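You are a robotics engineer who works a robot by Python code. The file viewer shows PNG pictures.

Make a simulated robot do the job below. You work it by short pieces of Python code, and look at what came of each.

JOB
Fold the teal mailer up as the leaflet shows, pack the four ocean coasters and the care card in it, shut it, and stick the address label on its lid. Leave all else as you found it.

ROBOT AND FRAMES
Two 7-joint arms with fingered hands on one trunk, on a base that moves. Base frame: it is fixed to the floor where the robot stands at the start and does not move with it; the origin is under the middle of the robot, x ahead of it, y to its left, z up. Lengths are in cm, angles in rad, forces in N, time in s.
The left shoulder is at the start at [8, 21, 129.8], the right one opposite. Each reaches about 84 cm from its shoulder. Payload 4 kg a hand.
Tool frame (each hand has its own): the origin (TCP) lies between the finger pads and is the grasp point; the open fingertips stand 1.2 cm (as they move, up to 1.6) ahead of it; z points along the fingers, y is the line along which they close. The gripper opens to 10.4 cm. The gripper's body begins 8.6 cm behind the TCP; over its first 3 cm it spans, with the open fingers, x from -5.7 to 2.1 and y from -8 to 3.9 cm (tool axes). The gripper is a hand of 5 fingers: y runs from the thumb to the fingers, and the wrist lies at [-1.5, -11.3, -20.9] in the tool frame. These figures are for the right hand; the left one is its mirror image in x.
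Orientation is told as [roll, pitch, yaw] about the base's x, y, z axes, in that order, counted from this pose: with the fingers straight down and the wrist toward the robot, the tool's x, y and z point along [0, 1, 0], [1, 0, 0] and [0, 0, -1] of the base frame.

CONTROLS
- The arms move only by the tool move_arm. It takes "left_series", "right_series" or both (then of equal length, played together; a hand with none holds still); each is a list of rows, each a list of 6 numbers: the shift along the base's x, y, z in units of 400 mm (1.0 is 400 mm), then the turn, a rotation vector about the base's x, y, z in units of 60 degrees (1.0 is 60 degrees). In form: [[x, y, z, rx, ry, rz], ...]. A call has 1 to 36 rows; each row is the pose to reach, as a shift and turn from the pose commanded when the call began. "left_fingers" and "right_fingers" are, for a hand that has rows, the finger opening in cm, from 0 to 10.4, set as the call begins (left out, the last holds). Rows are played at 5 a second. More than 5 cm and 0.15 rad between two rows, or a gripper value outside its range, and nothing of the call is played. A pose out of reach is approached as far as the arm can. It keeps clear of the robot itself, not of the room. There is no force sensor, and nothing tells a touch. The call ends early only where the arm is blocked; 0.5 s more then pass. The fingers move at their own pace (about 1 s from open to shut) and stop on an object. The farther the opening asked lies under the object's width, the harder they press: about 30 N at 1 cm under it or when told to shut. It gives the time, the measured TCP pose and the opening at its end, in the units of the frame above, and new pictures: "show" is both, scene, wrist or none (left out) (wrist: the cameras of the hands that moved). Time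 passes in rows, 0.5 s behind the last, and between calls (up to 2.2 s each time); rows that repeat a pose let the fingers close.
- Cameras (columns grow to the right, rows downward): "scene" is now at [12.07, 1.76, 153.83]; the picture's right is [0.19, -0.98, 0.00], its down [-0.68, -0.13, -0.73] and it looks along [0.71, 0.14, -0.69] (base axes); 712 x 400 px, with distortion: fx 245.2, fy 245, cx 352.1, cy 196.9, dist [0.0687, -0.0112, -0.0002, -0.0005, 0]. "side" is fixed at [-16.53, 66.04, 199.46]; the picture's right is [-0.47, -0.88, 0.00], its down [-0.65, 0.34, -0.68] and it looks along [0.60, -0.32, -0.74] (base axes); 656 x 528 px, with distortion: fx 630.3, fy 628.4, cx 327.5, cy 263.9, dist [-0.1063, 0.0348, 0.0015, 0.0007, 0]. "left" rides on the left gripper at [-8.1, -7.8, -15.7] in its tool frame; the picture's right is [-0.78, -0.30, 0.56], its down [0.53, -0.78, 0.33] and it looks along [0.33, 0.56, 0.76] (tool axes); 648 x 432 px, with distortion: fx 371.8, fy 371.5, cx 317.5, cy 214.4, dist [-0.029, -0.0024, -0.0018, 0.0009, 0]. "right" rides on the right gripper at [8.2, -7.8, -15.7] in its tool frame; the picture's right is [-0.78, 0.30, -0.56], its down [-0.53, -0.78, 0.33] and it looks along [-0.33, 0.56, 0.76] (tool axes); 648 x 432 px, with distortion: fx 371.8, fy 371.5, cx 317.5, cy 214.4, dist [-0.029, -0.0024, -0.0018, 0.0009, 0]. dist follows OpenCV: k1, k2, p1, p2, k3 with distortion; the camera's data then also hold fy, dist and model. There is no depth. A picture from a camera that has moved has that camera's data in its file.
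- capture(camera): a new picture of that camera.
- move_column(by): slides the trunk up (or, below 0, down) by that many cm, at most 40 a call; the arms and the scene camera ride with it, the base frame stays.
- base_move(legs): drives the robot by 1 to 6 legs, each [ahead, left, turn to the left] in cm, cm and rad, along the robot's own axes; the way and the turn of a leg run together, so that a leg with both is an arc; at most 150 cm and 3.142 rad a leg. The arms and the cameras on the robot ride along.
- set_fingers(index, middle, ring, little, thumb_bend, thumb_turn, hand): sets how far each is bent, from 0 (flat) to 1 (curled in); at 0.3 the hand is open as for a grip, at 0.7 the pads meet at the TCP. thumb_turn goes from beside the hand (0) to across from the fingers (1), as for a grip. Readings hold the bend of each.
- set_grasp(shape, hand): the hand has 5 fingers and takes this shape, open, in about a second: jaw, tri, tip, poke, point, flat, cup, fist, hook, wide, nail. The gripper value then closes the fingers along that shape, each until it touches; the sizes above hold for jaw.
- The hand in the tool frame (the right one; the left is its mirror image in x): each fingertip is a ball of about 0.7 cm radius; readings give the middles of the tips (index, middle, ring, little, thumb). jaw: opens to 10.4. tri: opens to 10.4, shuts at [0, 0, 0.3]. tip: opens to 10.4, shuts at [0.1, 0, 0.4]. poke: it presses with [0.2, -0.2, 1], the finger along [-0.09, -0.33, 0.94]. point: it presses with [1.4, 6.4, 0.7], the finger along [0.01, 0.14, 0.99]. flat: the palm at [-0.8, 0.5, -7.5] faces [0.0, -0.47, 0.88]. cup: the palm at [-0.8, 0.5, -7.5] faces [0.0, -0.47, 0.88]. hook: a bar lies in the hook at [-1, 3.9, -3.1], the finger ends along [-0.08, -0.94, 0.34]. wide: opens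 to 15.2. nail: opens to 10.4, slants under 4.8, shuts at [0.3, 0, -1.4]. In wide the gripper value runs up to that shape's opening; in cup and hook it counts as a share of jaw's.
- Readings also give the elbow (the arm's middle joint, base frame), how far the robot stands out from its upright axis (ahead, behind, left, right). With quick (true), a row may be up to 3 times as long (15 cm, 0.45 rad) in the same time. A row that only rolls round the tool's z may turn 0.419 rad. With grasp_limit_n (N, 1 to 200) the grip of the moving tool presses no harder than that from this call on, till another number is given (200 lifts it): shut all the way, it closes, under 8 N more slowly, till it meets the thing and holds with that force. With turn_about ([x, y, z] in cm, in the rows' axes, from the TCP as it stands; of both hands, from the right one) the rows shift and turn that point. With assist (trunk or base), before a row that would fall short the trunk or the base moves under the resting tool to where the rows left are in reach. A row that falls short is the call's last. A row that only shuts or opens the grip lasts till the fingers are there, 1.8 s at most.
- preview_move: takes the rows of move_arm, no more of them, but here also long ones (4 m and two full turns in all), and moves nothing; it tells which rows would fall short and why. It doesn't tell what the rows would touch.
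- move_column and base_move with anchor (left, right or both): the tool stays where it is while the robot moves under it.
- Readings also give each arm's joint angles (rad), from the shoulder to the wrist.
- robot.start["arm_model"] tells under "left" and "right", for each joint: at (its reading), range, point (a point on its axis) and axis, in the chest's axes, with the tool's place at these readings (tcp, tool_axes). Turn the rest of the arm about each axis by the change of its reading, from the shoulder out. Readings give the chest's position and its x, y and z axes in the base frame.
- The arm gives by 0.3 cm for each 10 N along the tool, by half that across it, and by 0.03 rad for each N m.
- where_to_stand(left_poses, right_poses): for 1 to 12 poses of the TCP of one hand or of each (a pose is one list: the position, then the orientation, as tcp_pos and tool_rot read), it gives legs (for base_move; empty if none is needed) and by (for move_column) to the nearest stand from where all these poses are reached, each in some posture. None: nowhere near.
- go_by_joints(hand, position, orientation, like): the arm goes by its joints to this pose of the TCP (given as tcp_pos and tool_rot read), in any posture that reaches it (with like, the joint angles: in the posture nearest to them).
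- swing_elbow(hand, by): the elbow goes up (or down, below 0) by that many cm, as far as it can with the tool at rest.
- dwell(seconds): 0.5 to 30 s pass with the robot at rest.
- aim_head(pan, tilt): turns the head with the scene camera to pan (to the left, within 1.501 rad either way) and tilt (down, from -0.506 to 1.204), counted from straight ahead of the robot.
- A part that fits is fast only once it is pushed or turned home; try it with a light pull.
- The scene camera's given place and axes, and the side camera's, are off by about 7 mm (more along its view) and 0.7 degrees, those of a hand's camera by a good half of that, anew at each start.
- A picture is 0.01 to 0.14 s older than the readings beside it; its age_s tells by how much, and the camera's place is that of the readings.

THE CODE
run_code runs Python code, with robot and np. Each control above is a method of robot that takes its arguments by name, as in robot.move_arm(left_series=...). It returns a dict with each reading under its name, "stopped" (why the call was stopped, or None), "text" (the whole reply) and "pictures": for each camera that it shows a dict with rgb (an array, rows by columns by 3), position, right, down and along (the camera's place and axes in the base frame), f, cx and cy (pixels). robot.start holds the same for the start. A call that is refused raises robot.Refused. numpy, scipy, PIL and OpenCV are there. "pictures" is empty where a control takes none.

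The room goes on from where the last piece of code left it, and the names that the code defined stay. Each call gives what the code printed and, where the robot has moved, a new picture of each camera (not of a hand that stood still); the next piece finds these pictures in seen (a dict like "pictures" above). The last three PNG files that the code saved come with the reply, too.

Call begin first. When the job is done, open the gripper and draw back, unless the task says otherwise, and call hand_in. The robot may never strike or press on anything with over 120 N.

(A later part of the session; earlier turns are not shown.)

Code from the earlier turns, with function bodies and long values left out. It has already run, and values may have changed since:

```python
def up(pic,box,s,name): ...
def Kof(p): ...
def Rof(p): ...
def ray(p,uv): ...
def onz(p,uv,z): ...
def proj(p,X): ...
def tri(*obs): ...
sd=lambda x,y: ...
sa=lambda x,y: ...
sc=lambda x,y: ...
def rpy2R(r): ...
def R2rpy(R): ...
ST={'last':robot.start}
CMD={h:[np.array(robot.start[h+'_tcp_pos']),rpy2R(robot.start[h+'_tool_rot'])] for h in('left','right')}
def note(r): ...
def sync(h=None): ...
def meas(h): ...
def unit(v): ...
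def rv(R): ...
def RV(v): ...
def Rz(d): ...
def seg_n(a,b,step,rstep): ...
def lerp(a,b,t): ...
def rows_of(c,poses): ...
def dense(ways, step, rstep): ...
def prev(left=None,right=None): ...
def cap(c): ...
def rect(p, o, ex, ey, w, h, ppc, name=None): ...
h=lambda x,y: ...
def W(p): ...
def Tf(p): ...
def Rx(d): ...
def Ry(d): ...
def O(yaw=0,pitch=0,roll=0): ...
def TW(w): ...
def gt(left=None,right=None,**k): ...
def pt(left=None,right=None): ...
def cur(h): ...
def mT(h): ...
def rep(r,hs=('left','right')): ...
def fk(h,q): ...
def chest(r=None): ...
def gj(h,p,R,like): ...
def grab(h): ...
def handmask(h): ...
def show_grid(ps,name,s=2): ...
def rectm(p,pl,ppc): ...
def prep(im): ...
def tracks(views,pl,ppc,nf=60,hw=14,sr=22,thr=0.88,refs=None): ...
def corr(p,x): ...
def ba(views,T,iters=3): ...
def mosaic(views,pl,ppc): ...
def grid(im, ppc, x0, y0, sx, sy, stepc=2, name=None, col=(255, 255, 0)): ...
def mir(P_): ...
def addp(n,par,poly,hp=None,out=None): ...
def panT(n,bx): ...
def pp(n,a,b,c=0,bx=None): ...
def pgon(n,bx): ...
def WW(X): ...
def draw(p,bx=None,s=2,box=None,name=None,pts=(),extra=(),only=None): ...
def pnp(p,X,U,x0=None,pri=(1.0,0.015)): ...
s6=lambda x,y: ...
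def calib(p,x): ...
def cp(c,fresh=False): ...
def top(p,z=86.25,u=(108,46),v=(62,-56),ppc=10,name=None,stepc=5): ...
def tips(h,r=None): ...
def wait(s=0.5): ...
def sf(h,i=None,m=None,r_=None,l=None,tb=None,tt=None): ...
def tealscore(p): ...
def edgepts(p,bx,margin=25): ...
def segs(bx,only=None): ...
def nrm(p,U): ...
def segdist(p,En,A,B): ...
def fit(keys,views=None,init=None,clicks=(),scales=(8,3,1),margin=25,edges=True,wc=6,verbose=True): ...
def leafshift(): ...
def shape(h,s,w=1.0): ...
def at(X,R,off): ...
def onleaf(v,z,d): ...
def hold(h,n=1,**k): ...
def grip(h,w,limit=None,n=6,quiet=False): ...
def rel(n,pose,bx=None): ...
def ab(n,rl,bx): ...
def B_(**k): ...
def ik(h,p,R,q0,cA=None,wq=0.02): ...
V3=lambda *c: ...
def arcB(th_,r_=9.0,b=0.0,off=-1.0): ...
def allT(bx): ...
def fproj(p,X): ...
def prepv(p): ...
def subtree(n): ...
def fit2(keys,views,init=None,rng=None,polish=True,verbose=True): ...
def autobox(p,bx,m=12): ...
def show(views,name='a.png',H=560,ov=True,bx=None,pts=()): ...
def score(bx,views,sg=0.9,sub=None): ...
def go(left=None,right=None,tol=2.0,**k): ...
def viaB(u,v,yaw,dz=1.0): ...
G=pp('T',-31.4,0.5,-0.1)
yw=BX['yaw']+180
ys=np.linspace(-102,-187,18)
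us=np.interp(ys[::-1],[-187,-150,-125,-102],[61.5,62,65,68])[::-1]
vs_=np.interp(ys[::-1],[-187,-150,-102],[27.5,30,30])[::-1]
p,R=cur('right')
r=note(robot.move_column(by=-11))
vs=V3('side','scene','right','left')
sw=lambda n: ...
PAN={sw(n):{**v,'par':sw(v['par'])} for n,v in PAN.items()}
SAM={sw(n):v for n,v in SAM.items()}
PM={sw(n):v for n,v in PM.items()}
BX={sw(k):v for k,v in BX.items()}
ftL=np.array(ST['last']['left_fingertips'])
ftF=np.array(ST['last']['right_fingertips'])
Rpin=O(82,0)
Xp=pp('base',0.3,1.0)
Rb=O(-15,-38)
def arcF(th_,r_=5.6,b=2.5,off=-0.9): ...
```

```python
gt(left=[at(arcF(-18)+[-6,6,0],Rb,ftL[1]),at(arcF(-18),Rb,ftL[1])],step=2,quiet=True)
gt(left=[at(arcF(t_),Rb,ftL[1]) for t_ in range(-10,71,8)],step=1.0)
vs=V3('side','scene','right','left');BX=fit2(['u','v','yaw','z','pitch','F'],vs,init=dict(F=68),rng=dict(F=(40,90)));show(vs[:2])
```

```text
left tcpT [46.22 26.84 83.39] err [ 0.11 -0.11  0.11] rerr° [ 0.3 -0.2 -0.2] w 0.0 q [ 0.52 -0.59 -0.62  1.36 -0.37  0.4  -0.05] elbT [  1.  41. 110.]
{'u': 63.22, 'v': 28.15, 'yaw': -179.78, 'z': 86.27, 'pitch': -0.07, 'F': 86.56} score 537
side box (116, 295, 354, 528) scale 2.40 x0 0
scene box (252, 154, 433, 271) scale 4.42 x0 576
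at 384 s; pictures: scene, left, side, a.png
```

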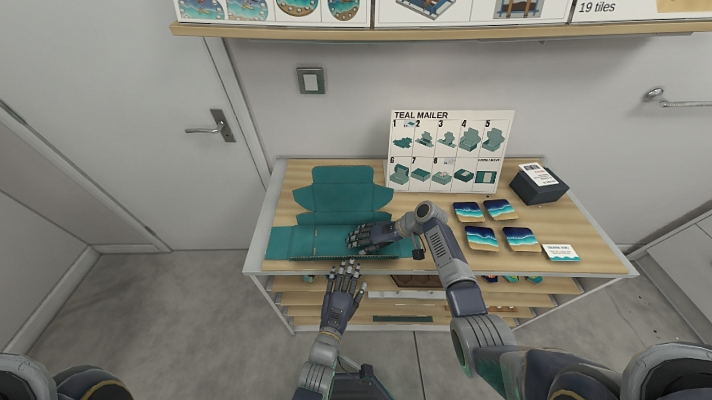

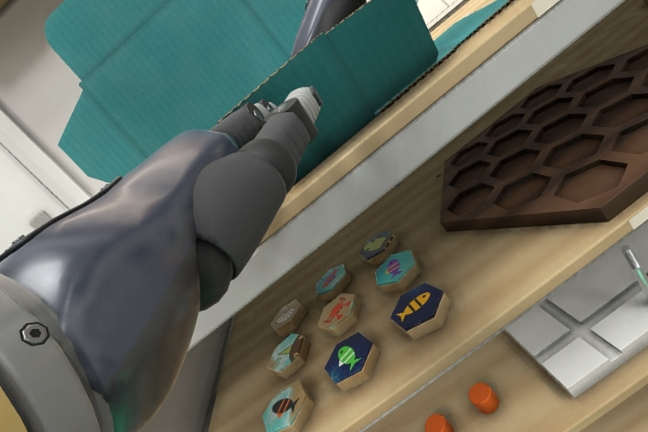

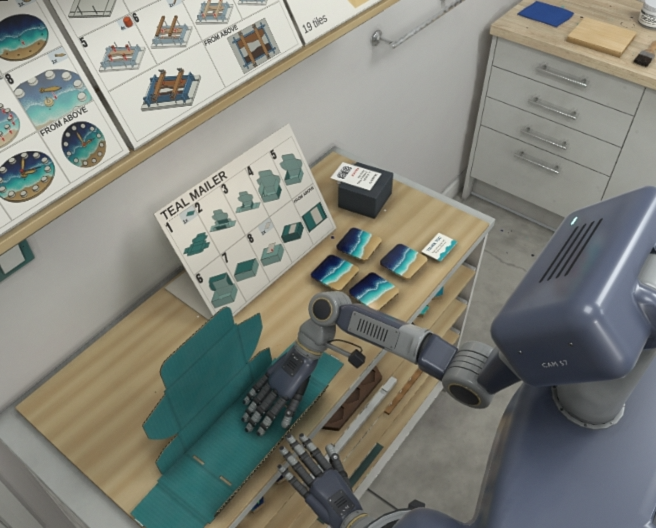

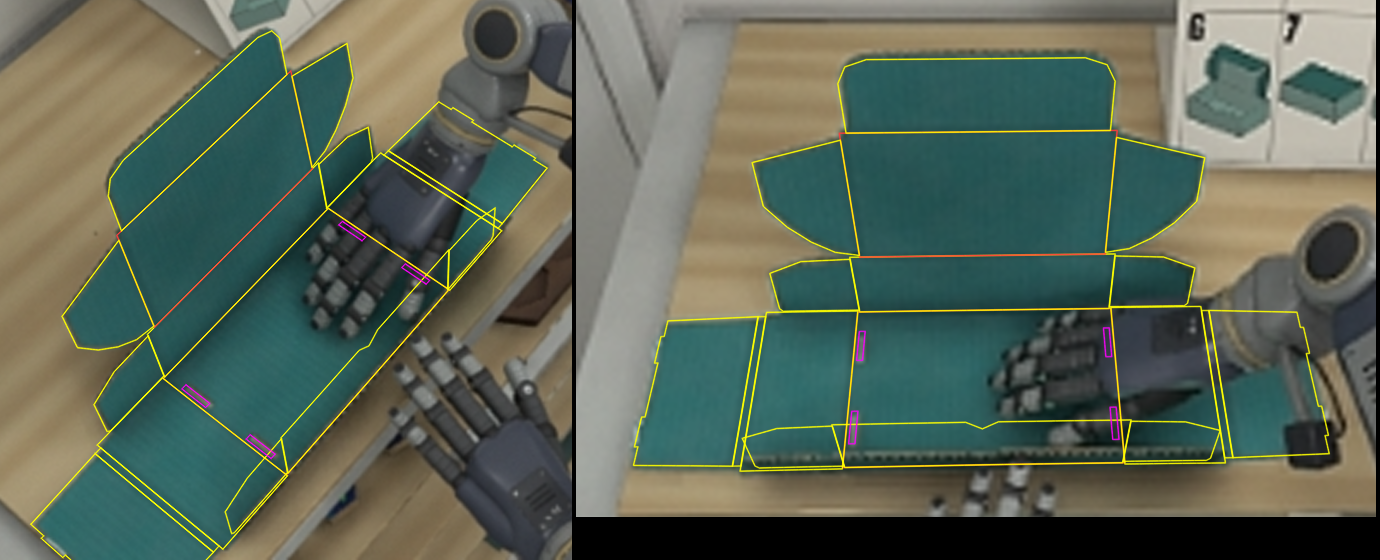

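```python
BX.update(z=86.4,pitch=0,F=30)
gt(left=[at(arcF(t_),Rb,ftL[1]) for t_ in range(60,19,-10)],step=1.2,quiet=True)
Xp=pp('SR',-0.6,15.8);Rpin=O(88,0)
p,R=cur('right')
gt(right=[(p+[0,0,3.0],None),at(Xp+[0,0,2.5],Rpin,ftF[1])],step=1.5,quiet=True)
gt(right=[at(Xp+[0,0,-0.9],Rpin,ftF[1])],step=.5)
vs=V3('side','scene','right');BX=fit2(['u','v','yaw','F'],vs,rng=dict(F=(10,50)))
gt(left=[at(arcF(t_,5.8,5.0),Rb,ftL[1]) for t_ in range(20,133,8)],step=1.0);wait(1)
vs=V3('side','scene','right','left');BX=fit2(['u','v','yaw','z','pitch','roll','F'],vs,init=dict(F=125),rng=dict(F=(100,145)));show(vs[:2])
```

```text
right tcpT [62.37  1.64 84.03] err [-0.09 -0.13  0.47] rerr° [ 2.1 -0.3 -0.1] w 0.0 q [ 0.43  0.76 -0.28  0.55  0.86 -1.51 -1.93] elbT [ 35.  -3. 111.]
{'u': 62.97, 'v': 27.77, 'yaw': -179.84, 'F': 39.82} score 506
  left tcpT [52.32 23.76 83.21] err [ 0.04  0.1  -0.02] rerr° [ 0.3 -0.8 -0.1] w 0.0 q [ 0.76 -0.44 -0.95  1.23 -0.07  0.33 -0.31] elbT [  7.  40. 107.]
{'u': 66.14, 'v': 27.61, 'yaw': -189.15, 'z': 86.37, 'pitch': -1.13, 'roll': 0.1, 'F': 110.56} score 592
side box (99, 284, 356, 528) scale 2.30 x0 0
scene box (256, 144, 432, 270) scale 4.44 x0 594
at 397 s; pictures: scene, right, left, side, a.png
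```

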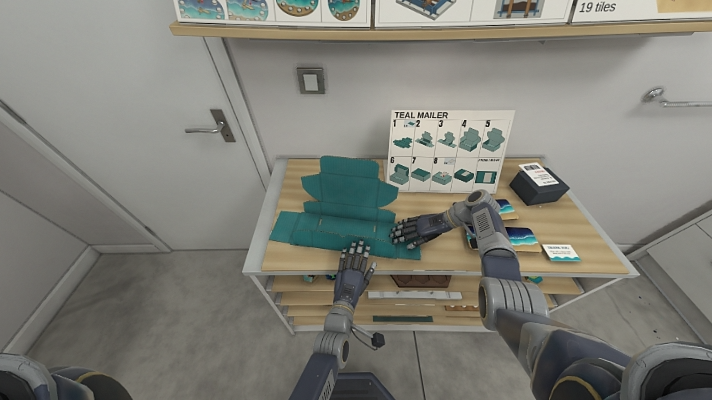

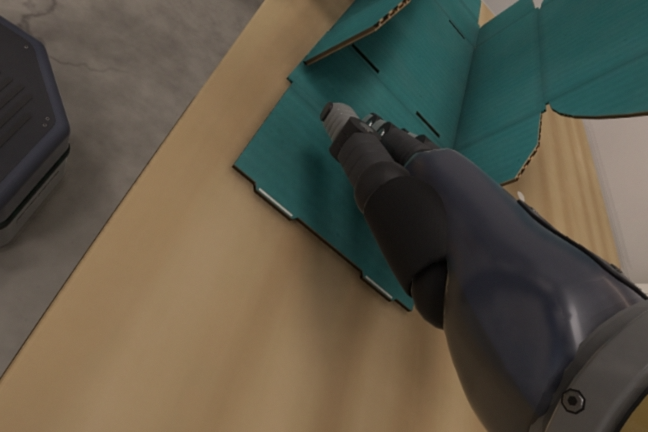

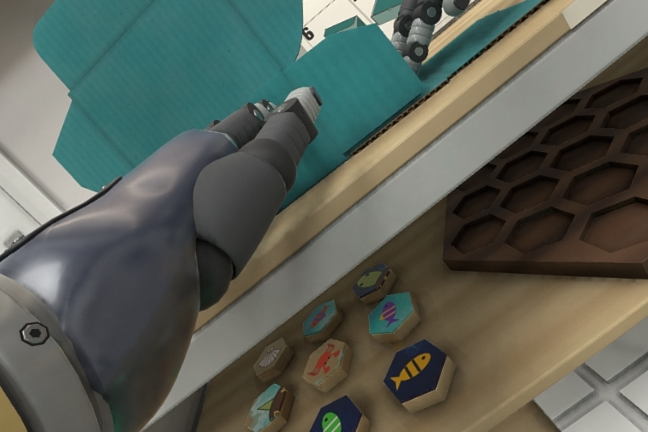

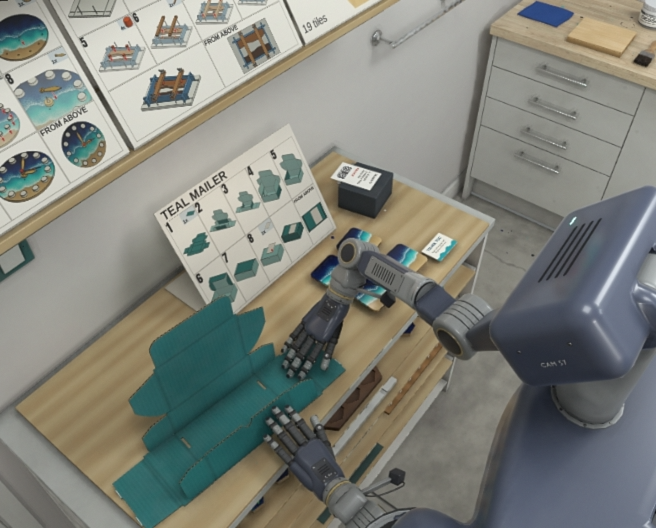

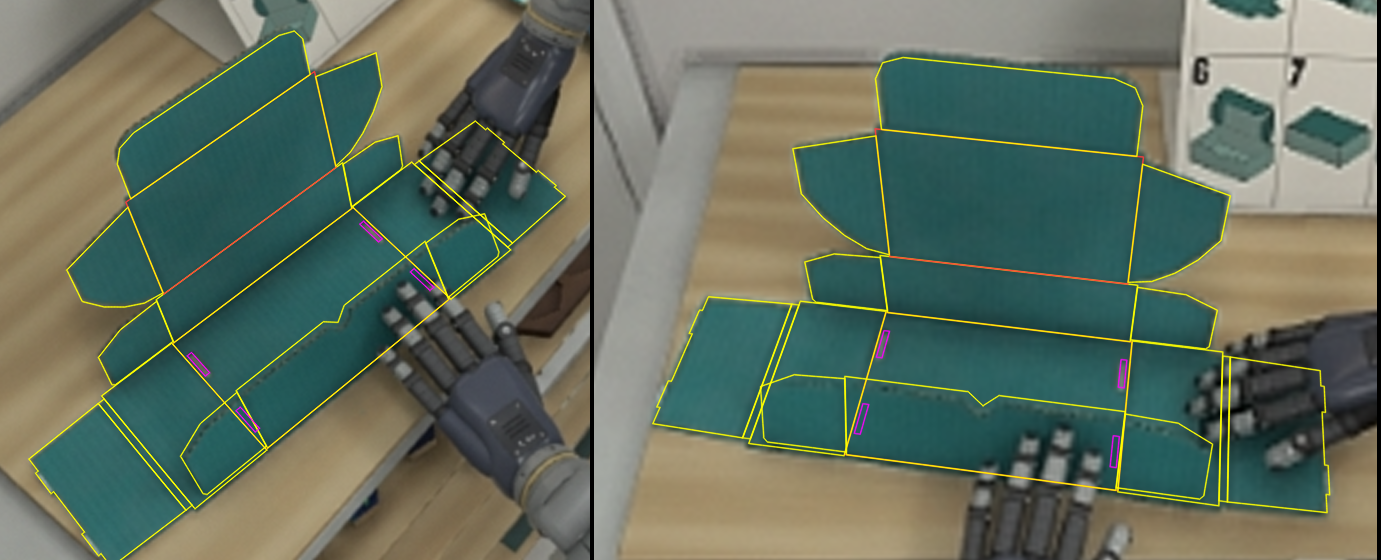

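```python
BX.update(z=86.4,pitch=0,roll=0)
gt(left=[at(arcF(t_,5.8,5.0),Rb,ftL[1]) for t_ in (115,120,125,130,135)],step=0.6);wait(1)
vs=V3('side','scene','right','left');BX=fit2(['u','v','yaw','F'],vs,init=dict(F=125),rng=dict(F=(100,145)))
gt(left=[at(arcF(t_,5.8,5.0),Rb,ftL[1]) for t_ in range(125,54,-10)],step=1.0,quiet=True);wait(1)
vs=V3('side','scene','right','left');BX=fit2(['u','v','yaw','F','B'],vs,init=dict(F=88),rng=dict(F=(70,110)));show(vs[:2])
```

```text
left tcpT [54.87 24.16 83.15] err [-0.07  0.08  0.09] rerr° [ 0.3 -0.7 -0.2] w 0.0 q [ 0.88 -0.37 -1.07  1.19 -0.05  0.3  -0.3 ] elbT [  9.  40. 106.]
{'u': 67.75, 'v': 27.22, 'yaw': -195.59, 'F': 150.69} score 563
{'u': 67.58, 'v': 27.34, 'yaw': -195.28, 'F': 86.55, 'B': 86.83} score 598
side box (91, 278, 358, 527) scale 2.25 x0 0
scene box (259, 138, 432, 274) scale 4.12 x0 605
at 404 s; pictures: scene, left, side, a.png
```

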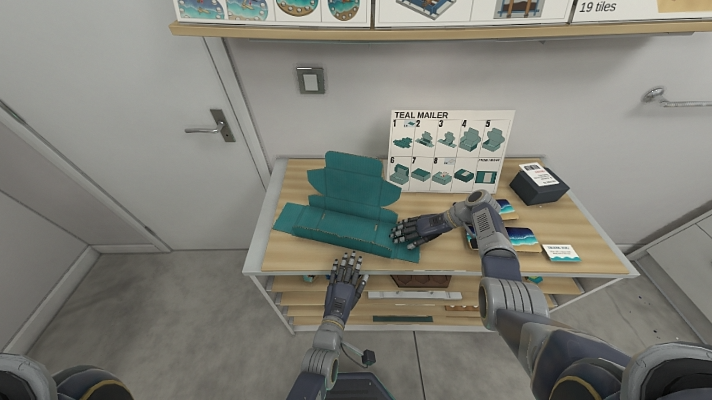

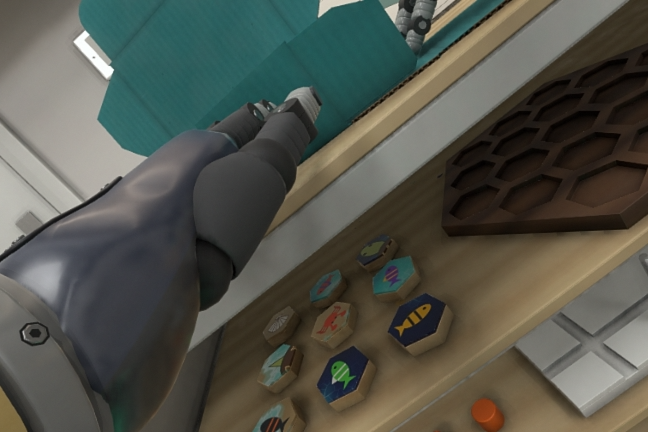

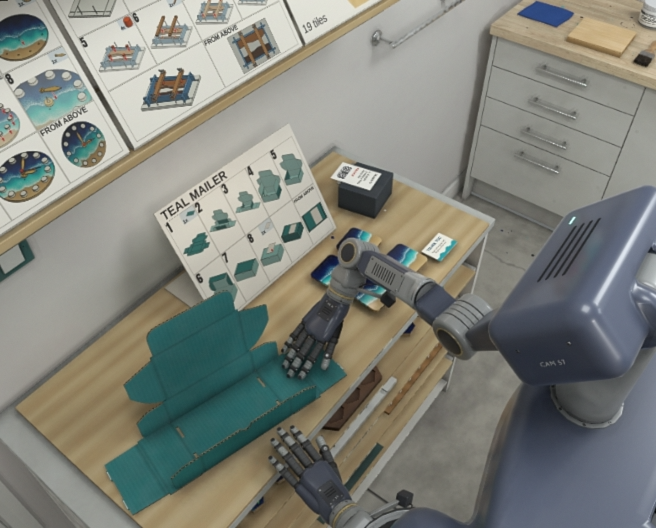

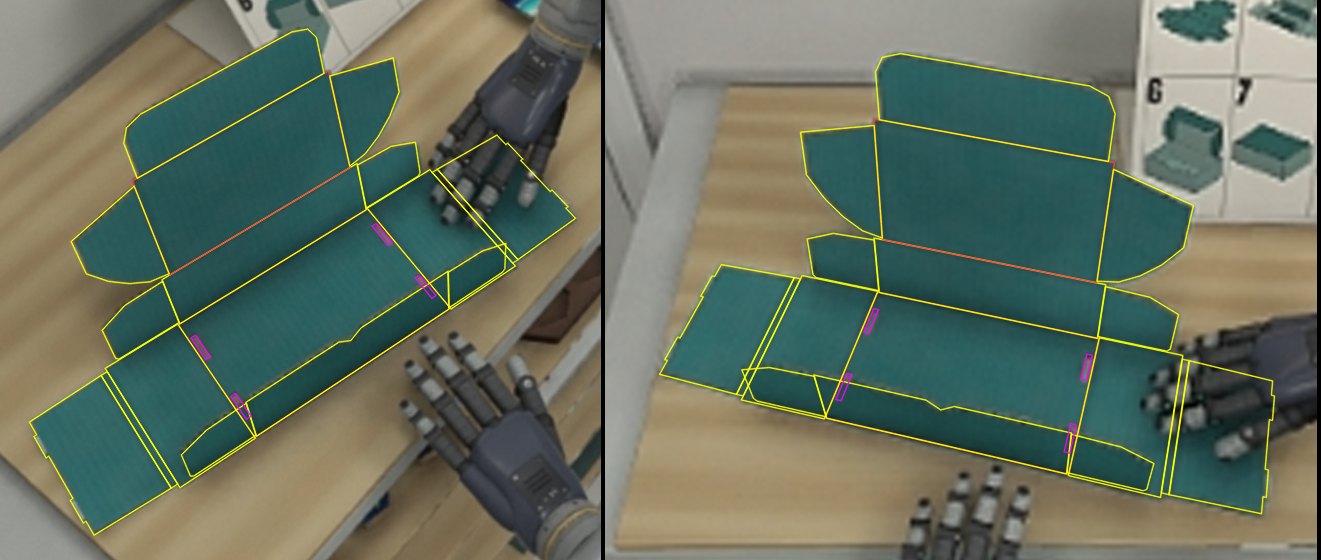

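```python
def byaw(): return BX['yaw']+180
p,R=cur('right');gt(right=[(p+[0,-1,3],None),(p+[-4,-8,10],None)],step=1.5,quiet=True)
p,R=cur('left');gt(left=[(p+[-6,6,3],None),([46,40,104],O(-15,-15))],quiet=True)
ftJ=shape('left','jaw',0.5)
vs=V3('side','scene','right','left');BX=fit2(['u','v','yaw','F','B'],vs)
G=pp('base',6.8,-1.0,1.45);print(G)
gj('left',G+[-1,0,13],O(byaw()),[-0.3,0.4,0.0,1.6,0.0,-1.4,0.2])
gt(left=[(G+[-0.3,0,9],O(byaw()))],lf=4.0,quiet=True)
gt(left=[(G,O(byaw()))],step=1.2)
grip('left',0,25);print(tips('left'))
```

```text
{'u': 66.3, 'v': 25.62, 'yaw': -194.35, 'F': 90.87, 'B': 86.5} score 794
[59.96 28.27 87.85]
  left tcpT [ 59.05  28.4  100.75] err [ 0.09  0.12 -0.1 ] rerr° [-0.   0.1 -0.3] w 10.28 q [-0.37  0.37 -0.12  1.72 -0.1  -1.46  0.22] elbT [ 26.  45. 105.]
  left tcpT [60.01 28.29 87.93] err [0.05 0.02 0.08] rerr° [-0.   0.1 -0.3] w 3.82 q [-0.35  0.24 -0.13  1.42 -0.13 -1.03  0.26] elbT [ 23.  46. 104.]
  left tcpT [60.   28.31 87.92] err [0.04 0.03 0.07] rerr° [-0.1  0.  -0.3] w 0.0 q [-0.35  0.24 -0.12  1.42 -0.13 -1.02  0.26] elbT [ 23.  47. 105.]
[[60.48 27.64 87.55]
 [60.7  29.25 87.63]
 [60.88 30.82 87.92]
 [61.15 32.28 89.22]
 [59.3  28.36 87.69]]
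at 421 s; pictures: scene, right, left, side
```

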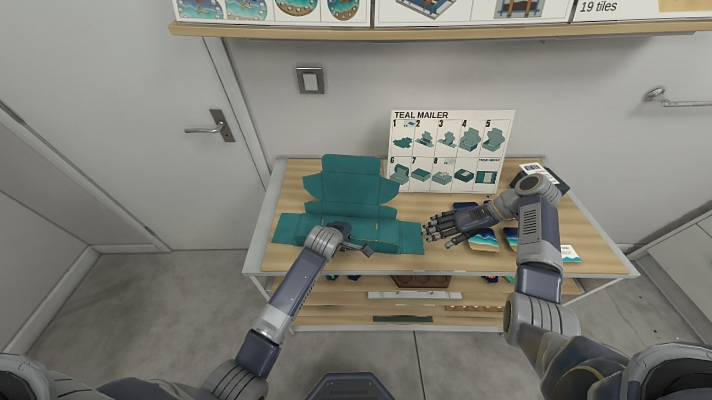

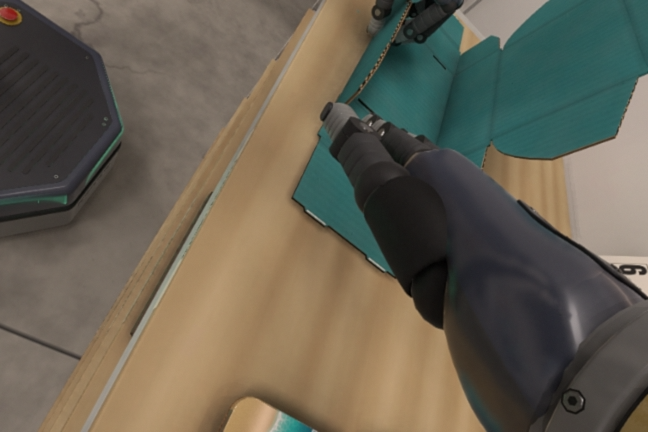

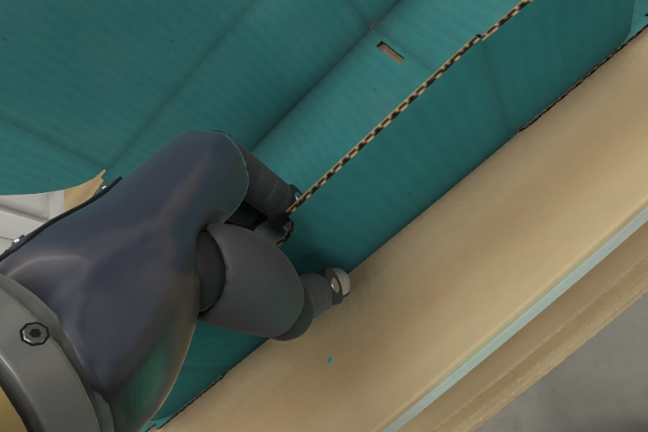

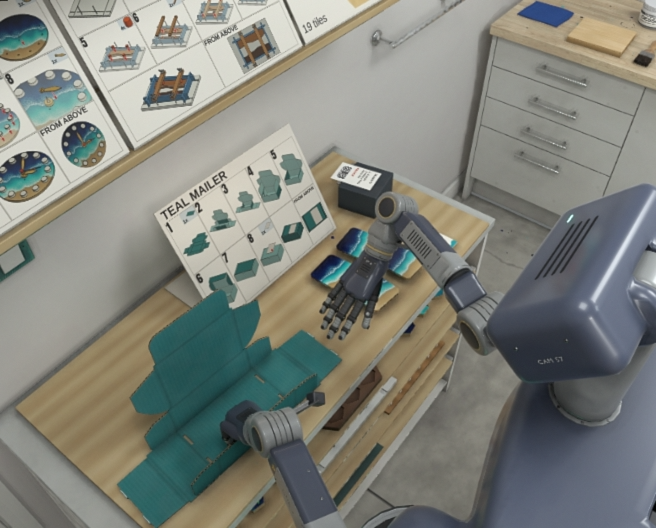

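```python
vs=V3('side','scene','right','left');BX=fit2(['u','v','yaw','z','pitch','roll','F'],vs,rng=dict(yaw=(-200,-178)))
BX.update(z=86.4,pitch=0,roll=0);GR=rel('base',cur('left'))
gt(left=[viaB(64,28,-180,0)],step=0.7,rstep=0.04)
def finger(h):
    for i in range(3): r=sf(h,0,1,1,1,0.8,0.3)
    print(r[h+'_bend'],r[h+'_fingertips']);return np.array(r[h+'_fingertips'])
ftI=finger('right')
vs=V3('side','scene','right','left');BX=fit2(['u','v','yaw','z','pitch','roll','F','B'],vs,init=dict(u=64,v=28,yaw=-180));show(vs[:2])
```

```text
{'u': 66.57, 'v': 26.65, 'yaw': -185.87, 'z': 86.19, 'pitch': -0.44, 'roll': 0.15, 'F': 88.08} score 642
  left tcpT [57.26 28.81 87.92] err [ 0.   -0.13  0.07] rerr° [-0.1 -0.3 -0.2] w 0.0 q [-0.39  0.16 -0.13  1.51 -0.24 -1.07  0.43] elbT [ 20.  47. 104.]
[0.0, 0.82, 0.83, 0.85, 0.87, 0.34] [[1.23, 9.6, -2.56], [-0.98, -1.61, -1.98], [-2.33, -2.01, -2.55], [-3.77, -2.11, -3.56], [6.5, 1.74, -2.95]]
{'u': 63.99, 'v': 27.88, 'yaw': -179.93, 'z': 86.14, 'pitch': -0.13, 'roll': 0.11, 'F': 89.1, 'B': 85.7} score 632
side box (114, 289, 352, 528) scale 2.34 x0 0
scene box (253, 149, 434, 270) scale 4.42 x0 561
at 426 s; pictures: scene, right, left, side, a.png
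```

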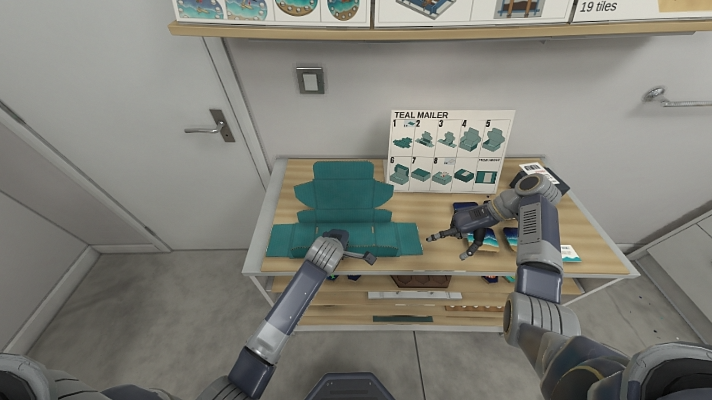

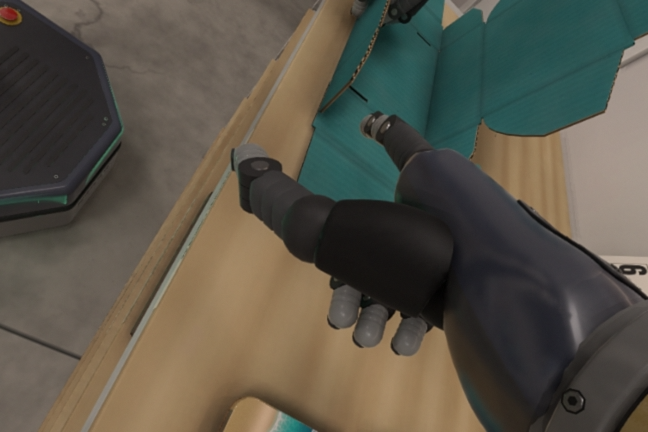

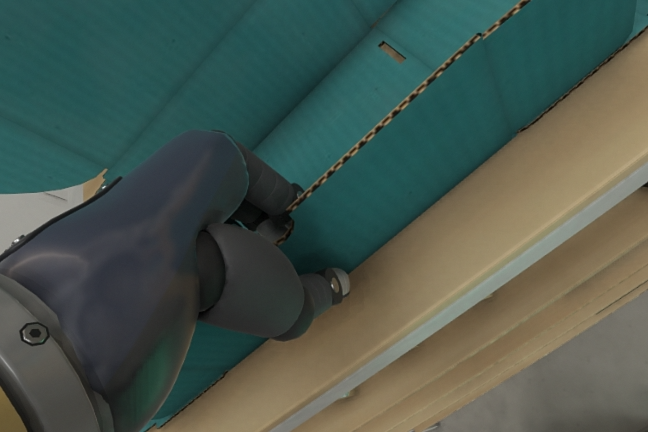

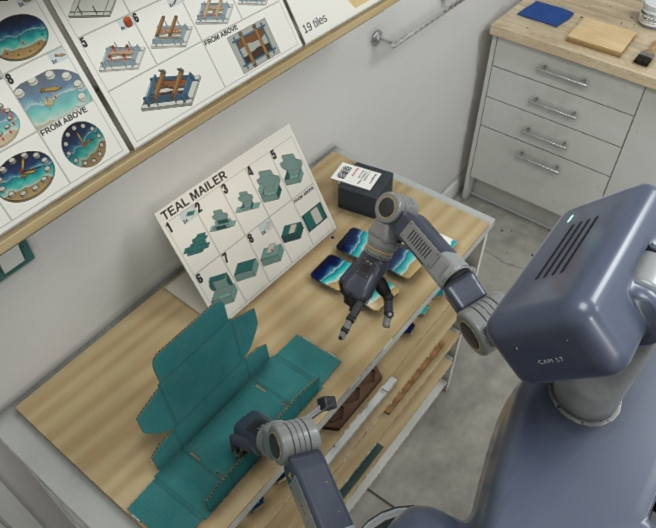

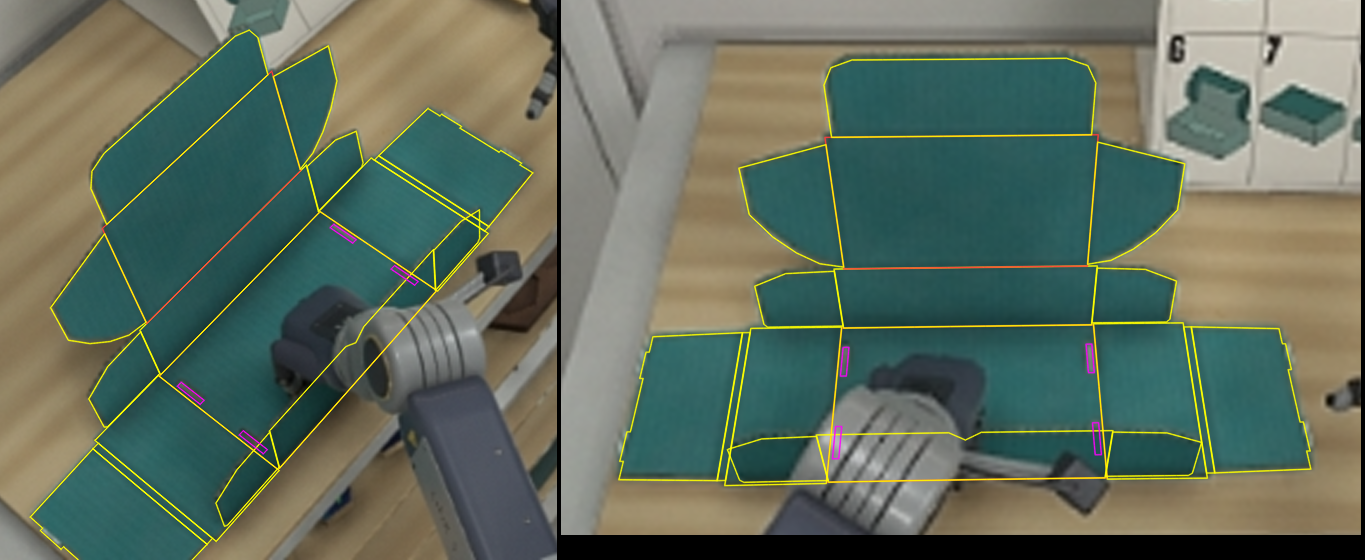

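```python
def finger(h):
    shape(h,'point',1.0);sf(h,0);r=sf(h,0)
    print(r[h+'_bend'],r[h+'_fingertips']);return np.array(r[h+'_fingertips'])
ftI=finger('right');IDX={'right':ftI[0].copy()}
BX.update(z=86.35,pitch=0,roll=0)
def arcE(n,ph,r_=4.9,hgt=3.2,off=-1.0):
    sa=1 if n[1]=='F' else -1;sb=1 if n[2]=='R' else -1
    return pp(n,sa*(6.7+hgt),sb*(10+r_),off,B_(**{n:ph}))
Re=O(80,0)
X0=arcE('eFR',-15);print(X0)
gt(right=[at(X0+[-1,-4,5],Re,IDX['right']),at(X0,Re,IDX['right'])],step=2,quiet=True)
gt(right=[at(arcE('eFR',t_),Re,IDX['right']) for t_ in range(-5,131,9)],step=1.0);wait(1)
vs=V3('side','scene','right','left');BX=fit2(['u','v','yaw','eFR'],vs,init=dict(eFR=128),rng=dict(eFR=(90,150)));show(vs[:2])
```

```text
[0.0, 1.0, 1.0, 1.0, 0.98, 0.87] [[1.21, 9.67, -2.38], [-0.94, -0.68, -5.64], [-2.55, -1.02, -6.26], [-3.63, -0.97, -6.7], [1.8, 3.12, -2.67]]
[55.02 13.39 89.51]
  right tcpT [60.9  10.53 87.26] err [-0.26  0.    0.02] rerr° [0.  0.2 0. ] w 5.3 q [ 0.35  0.54 -0.35  1.03  0.82 -1.48 -1.5 ] elbT [ 30.   1. 107.]
{'u': 64.07, 'v': 28.07, 'yaw': -179.4, 'eFR': 124.6} score 565
side box (113, 289, 351, 528) scale 2.34 x0 0
scene box (252, 148, 433, 270) scale 4.42 x0 562
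at 436 s; pictures: scene, right, side, a.png
```

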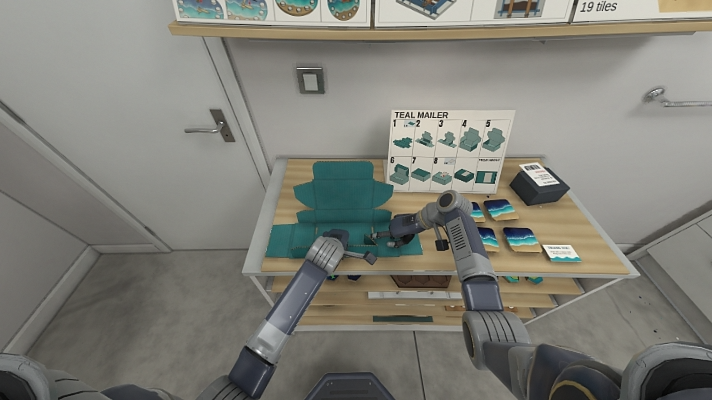

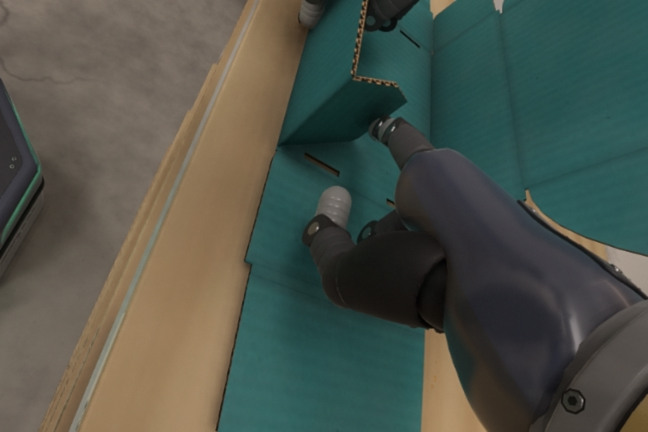

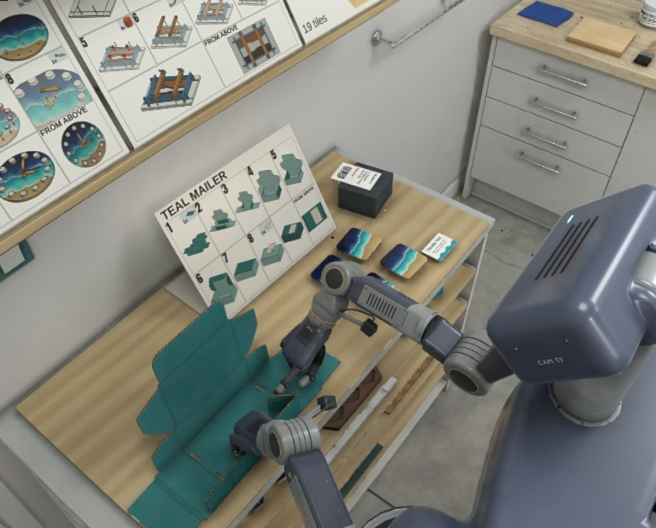

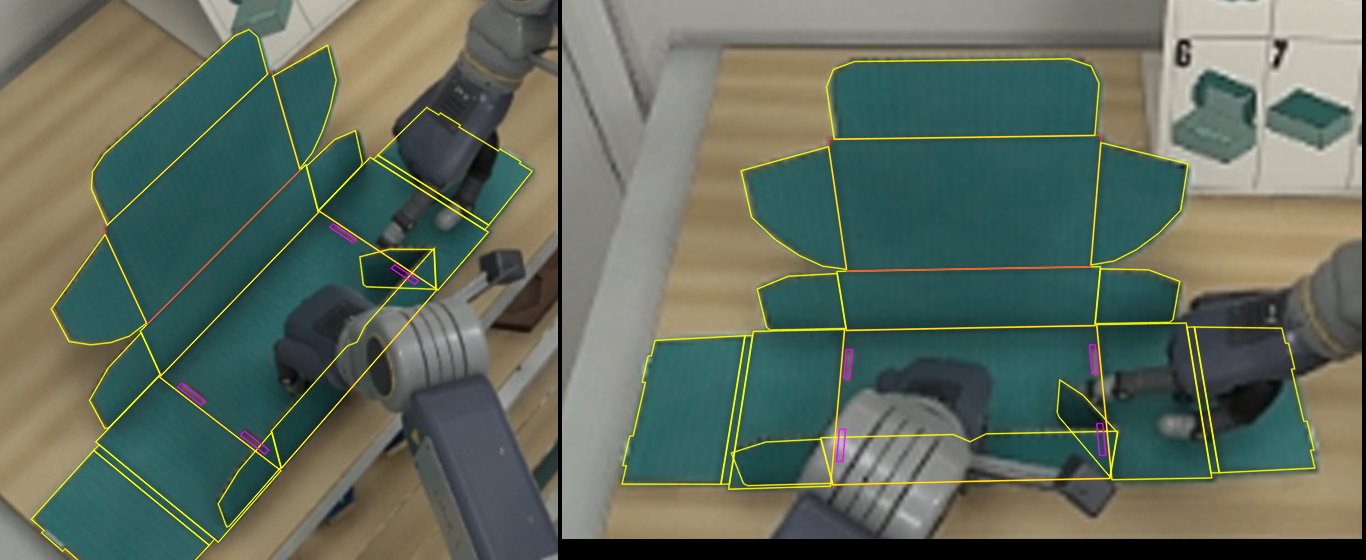

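```python
gt(right=[at(arcE('eFR',134),Re,IDX['right'])],step=0.6,quiet=True)
gt(right=[at(arcE('eFR',t_),Re,IDX['right']) for t_ in (120,105,90,75)]+[at(pp('base',1,20,5),Re,IDX['right'])],step=1.2,quiet=True)
vs=V3('side','scene','right','left');BX=fit2(['u','v','yaw','eFR'],vs,init=dict(eFR=90),rng=dict(eFR=(60,120)))
Re2=O(88,0);X0=arcE('eBR',-15);print(X0)
gt(right=[at(pp('base',-8.5,20,4.5),Re2,IDX['right']),at(X0,Re2,IDX['right'])],step=1.5)
show(V3('side','scene'))
```

```text
{'u': 63.92, 'v': 27.84, 'yaw': -179.85, 'eFR': 95.96} score 579
[73.13 13.39 89.37]
  right tcpT [68.82 -1.7  88.73] err [-5.18 -5.39  1.74] rerr° [-0.1 -0.  -3.4] w 5.38 q [ 0.36  1.12 -0.27  0.08  0.89 -1.42 -2.  ] elbT [ 42.  -4. 119.]
  right tcpT [68.82 -1.7  88.73] err [-5.18 -5.39  1.74] rerr° [-0.1 -0.  -3.4] w 5.38 q [ 0.36  1.12 -0.27  0.08  0.89 -1.42 -2.  ] elbT [ 42.  -4. 119.]
Traceback (most recent call last):
  File "code62", line 6, in <module>
    gt(right=[at(pp('base',-8.5,20,4.5),Re2,IDX['right']),at(X0,Re2,IDX['right'])],step=1.5)
    ~~^^^^^^^^^^^^^^^^^^^^^^^^^^^^^^^^^^^^^^^^^^^^^^^^^^^^^^^^^^^^^^^^^^^^^^^^^^^^^^^^^^^^^^
  File "code11", line 9, in gt
    def gt(left=None,right=None,**k): return go(left=TW(left),right=TW(right),**k)
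                                             ~~^^^^^^^^^^^^^^^^^^^^^^^^^^^^^^^^^^^
  File "code50", line 9, in go
    rep(r,[h]);sync(h);raise RuntimeError('fell short '+h)
                       ^^^^^^^^^^^^^^^^^^^^^^^^^^^^^^^^^^^
RuntimeError: fell short right
at 442 s; pictures: scene, right, side
```

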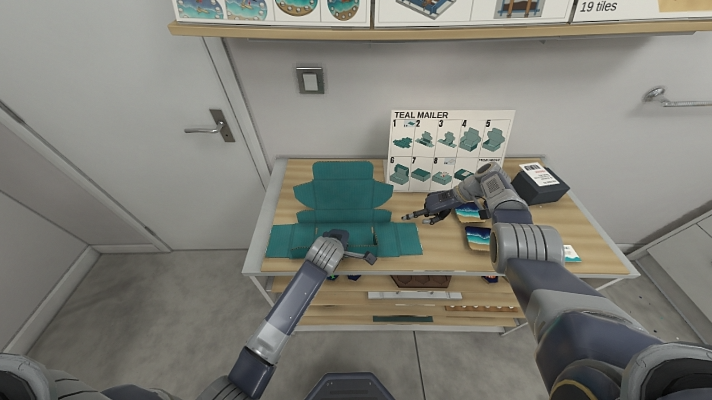

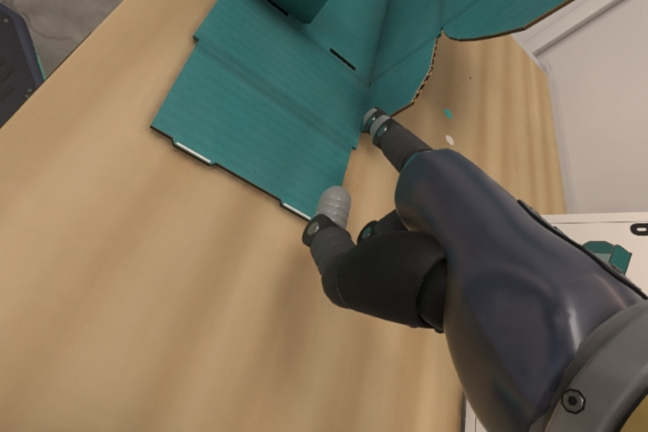

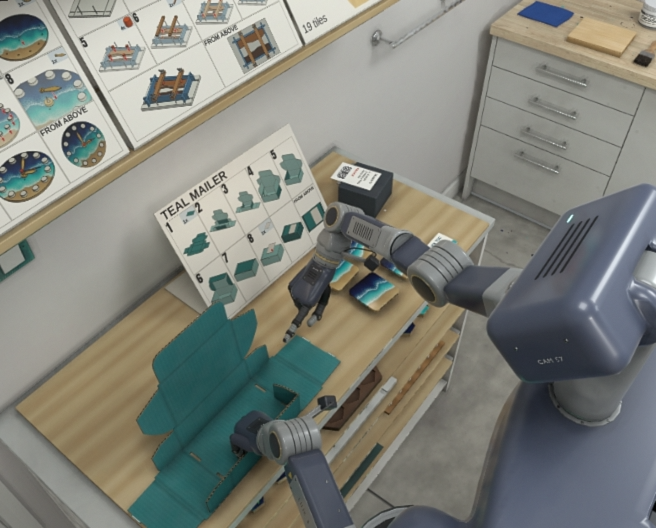

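```python
p,R=cur('right');gt(right=[(p+[-9,0,4],O(80))],quiet=True)
keep=[CMD['left'][0].copy(),CMD['left'][1].copy()]
r=note(robot.base_move(legs=[[8,0,0]],anchor='left'));print(r['stopped']);rep(r,['left']);sync();print(Tf(r['chest position']))
vs=V3('side','scene','right','left');BX=fit2(['u','v','yaw','B','eFR'],vs)
X0=arcE('eBR',-15)
gt(right=[at(pp('base',-9,20,4.5),Re2,IDX['right']),at(X0,Re2,IDX['right'])],step=1.5)
show(V3('side','scene'))
```

```text
None
  left tcpT [57.29 28.87 87.81] err [ 0.03 -0.07 -0.04] rerr° [-0.1 -0.1  0.1] w 0.0 q [-0.46 -0.06 -0.2   1.73 -0.35 -1.1   0.57] elbT [ 22.  50. 104.]
[ 18.13  26.95 133.83]
{'u': 63.99, 'v': 27.83, 'yaw': -179.61, 'B': 85.64, 'eFR': 96.59} score 606
  right tcpT [74.05  3.55 86.92] err [-0.08 -0.17 -0.07] rerr° [ 0.2  0.1 -0.1] w 5.38 q [ 0.35  0.88 -0.32  0.47  0.9  -1.48 -1.85] elbT [ 46.  -2. 113.]
side box (114, 288, 352, 528) scale 2.33 x0 0
scene box (247, 169, 439, 295) scale 4.17 x0 559
at 449 s; pictures: scene, right, side, a.png
```

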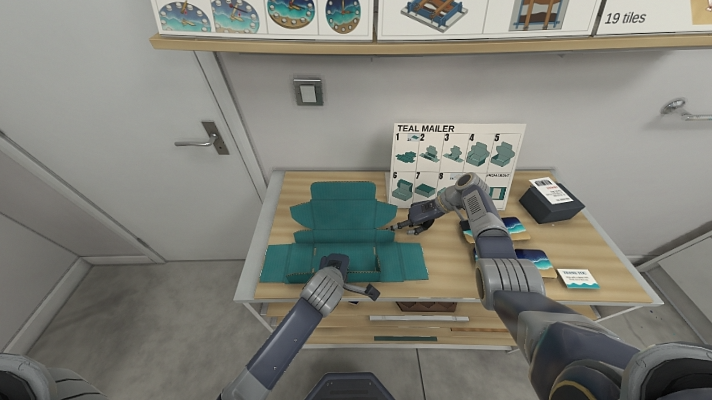

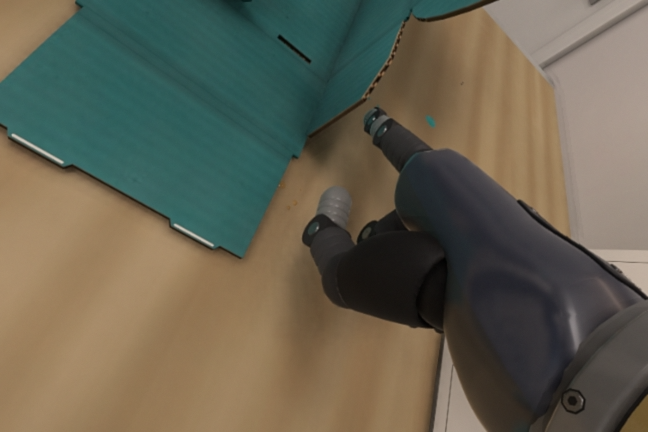

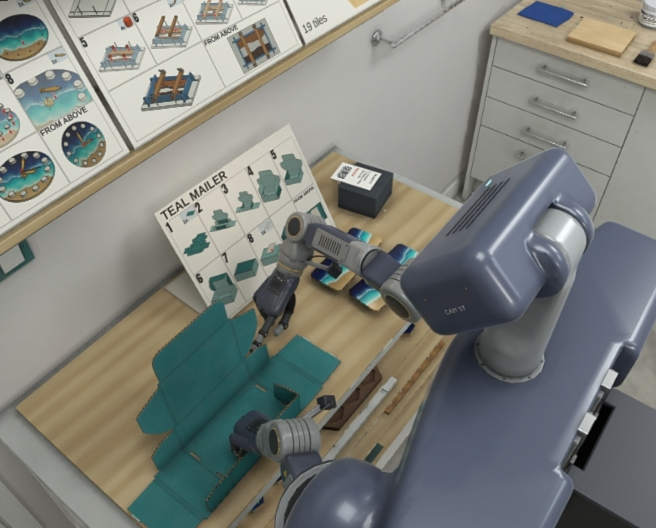

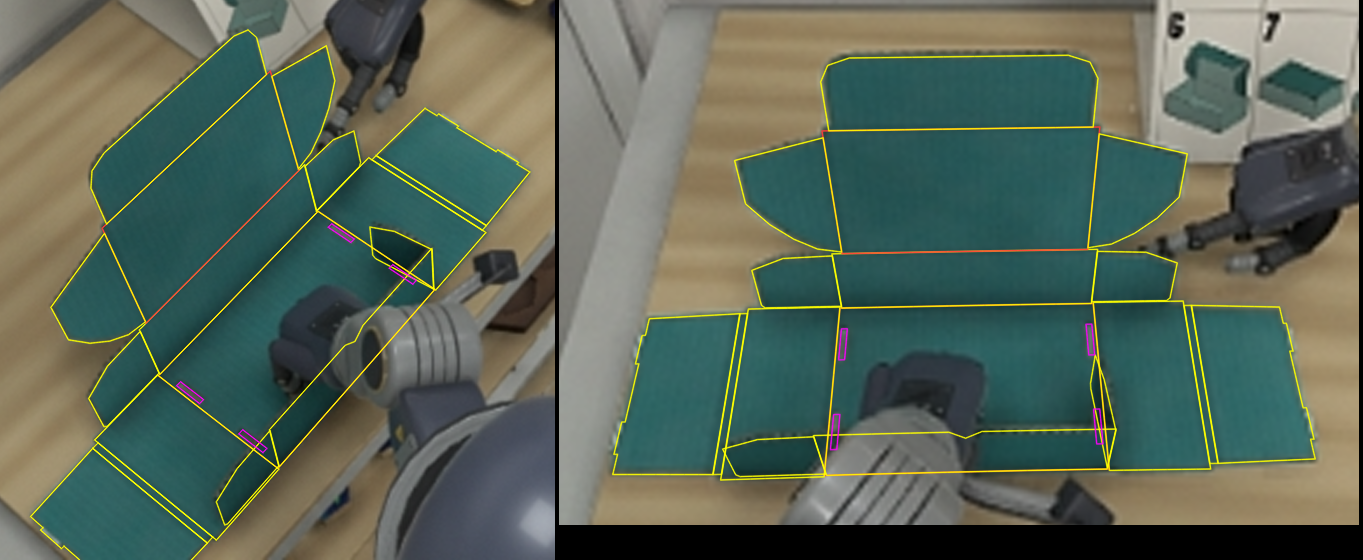

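```python
gt(right=[at(arcE('eBR',t_,hgt=2.8),Re2,IDX['right']) for t_ in range(-5,131,9)],step=1.0);wait(1)
vs=V3('side','scene','right','left');BX=fit2(['u','v','yaw','B','eBR'],vs,init=dict(eBR=128),rng=dict(eBR=(90,150)))
gt(right=[at(arcE('eBR',t_,hgt=2.8),Re2,IDX['right']) for t_ in (120,105,90,75)]+[at(pp('base',0,22,7),Re,IDX['right'])],step=1.2,quiet=True)
vs=V3('side','scene','right','left');BX=fit2(['u','v','yaw','B','eBR','eFR'],vs,init=dict(eBR=90),rng=dict(eBR=(60,120)));show(vs[:2])
```

```text
right tcpT [67.46 10.63 87.06] err [ 0.02  0.11 -0.04] rerr° [-0.2  0.   0.1] w 5.2 q [ 0.36  0.54 -0.37  1.03  0.83 -1.55 -1.61] elbT [ 38.   0. 108.]
{'u': 64.14, 'v': 28.51, 'yaw': -174.71, 'B': 82.1, 'eBR': 127.96} score 575
{'u': 64.02, 'v': 28.04, 'yaw': -178.75, 'B': 82.26, 'eBR': 81.4, 'eFR': 95.58} score 609
side box (114, 286, 350, 528) scale 2.31 x0 0
scene box (246, 165, 439, 296) scale 4.15 x0 550
at 458 s; pictures: scene, right, side, a.png
```

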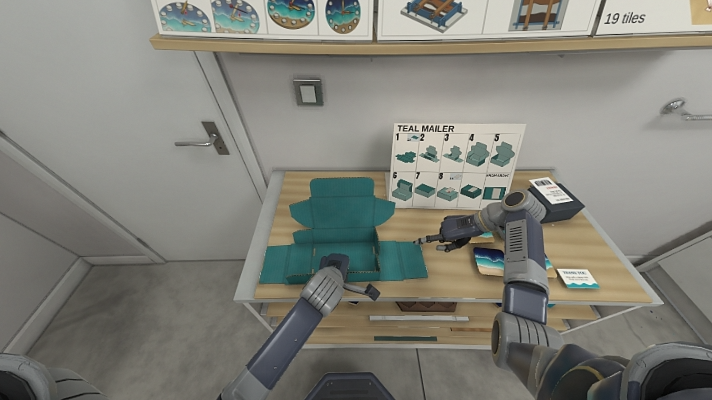

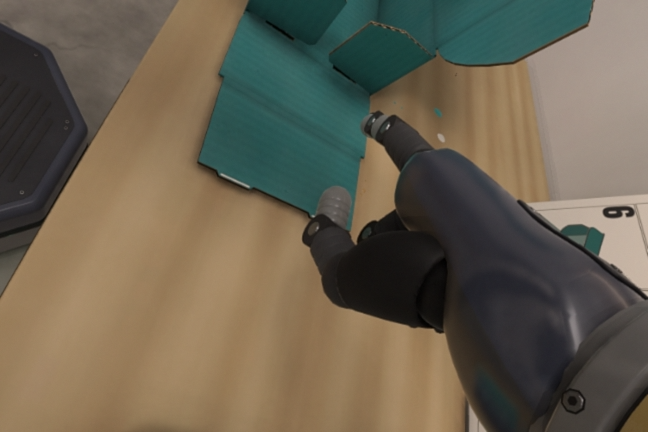

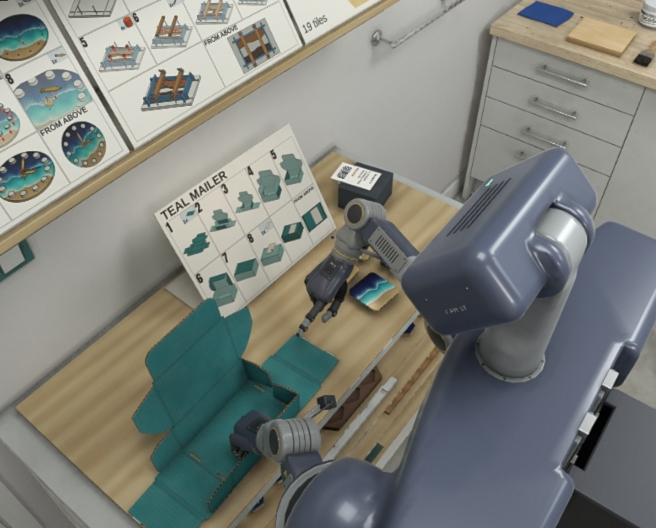

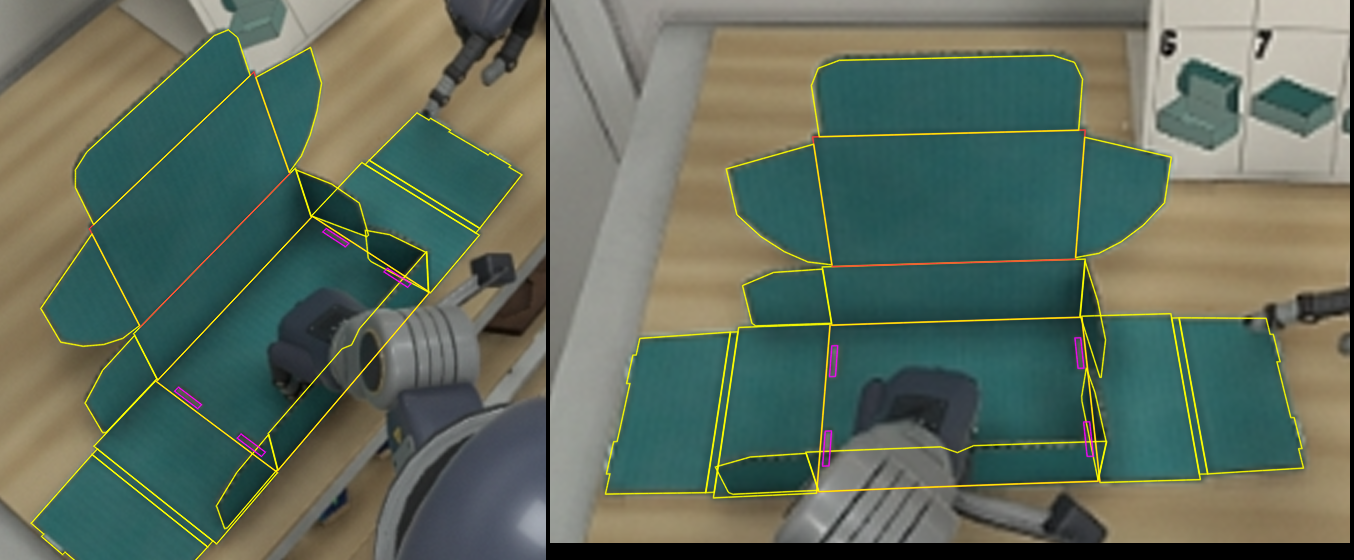

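```python
vs=V3('side','scene','right','left');BX=fit2(['B','lid','T','eBR','eFR'],vs);s0=vs[0]
wait(30)
vs=V3('side','scene','right','left');BX=fit2(['B','lid','T','eBR','eFR'],vs)
d=np.abs(s0['rgb'].astype(int)-vs[0]['rgb']).sum(2).clip(0,255).astype('u1');up(d,(100,280,360,528),2,'a.png')
```

```text
{'B': 80.01, 'lid': 2.39, 'T': -0.15, 'eBR': 80.13, 'eFR': 95.73} score 611
{'B': 80.68, 'lid': 2.79, 'T': -3.47, 'eBR': 81.03, 'eFR': 94.67} score 587
at 488 s; pictures: scene, side, a.png
```

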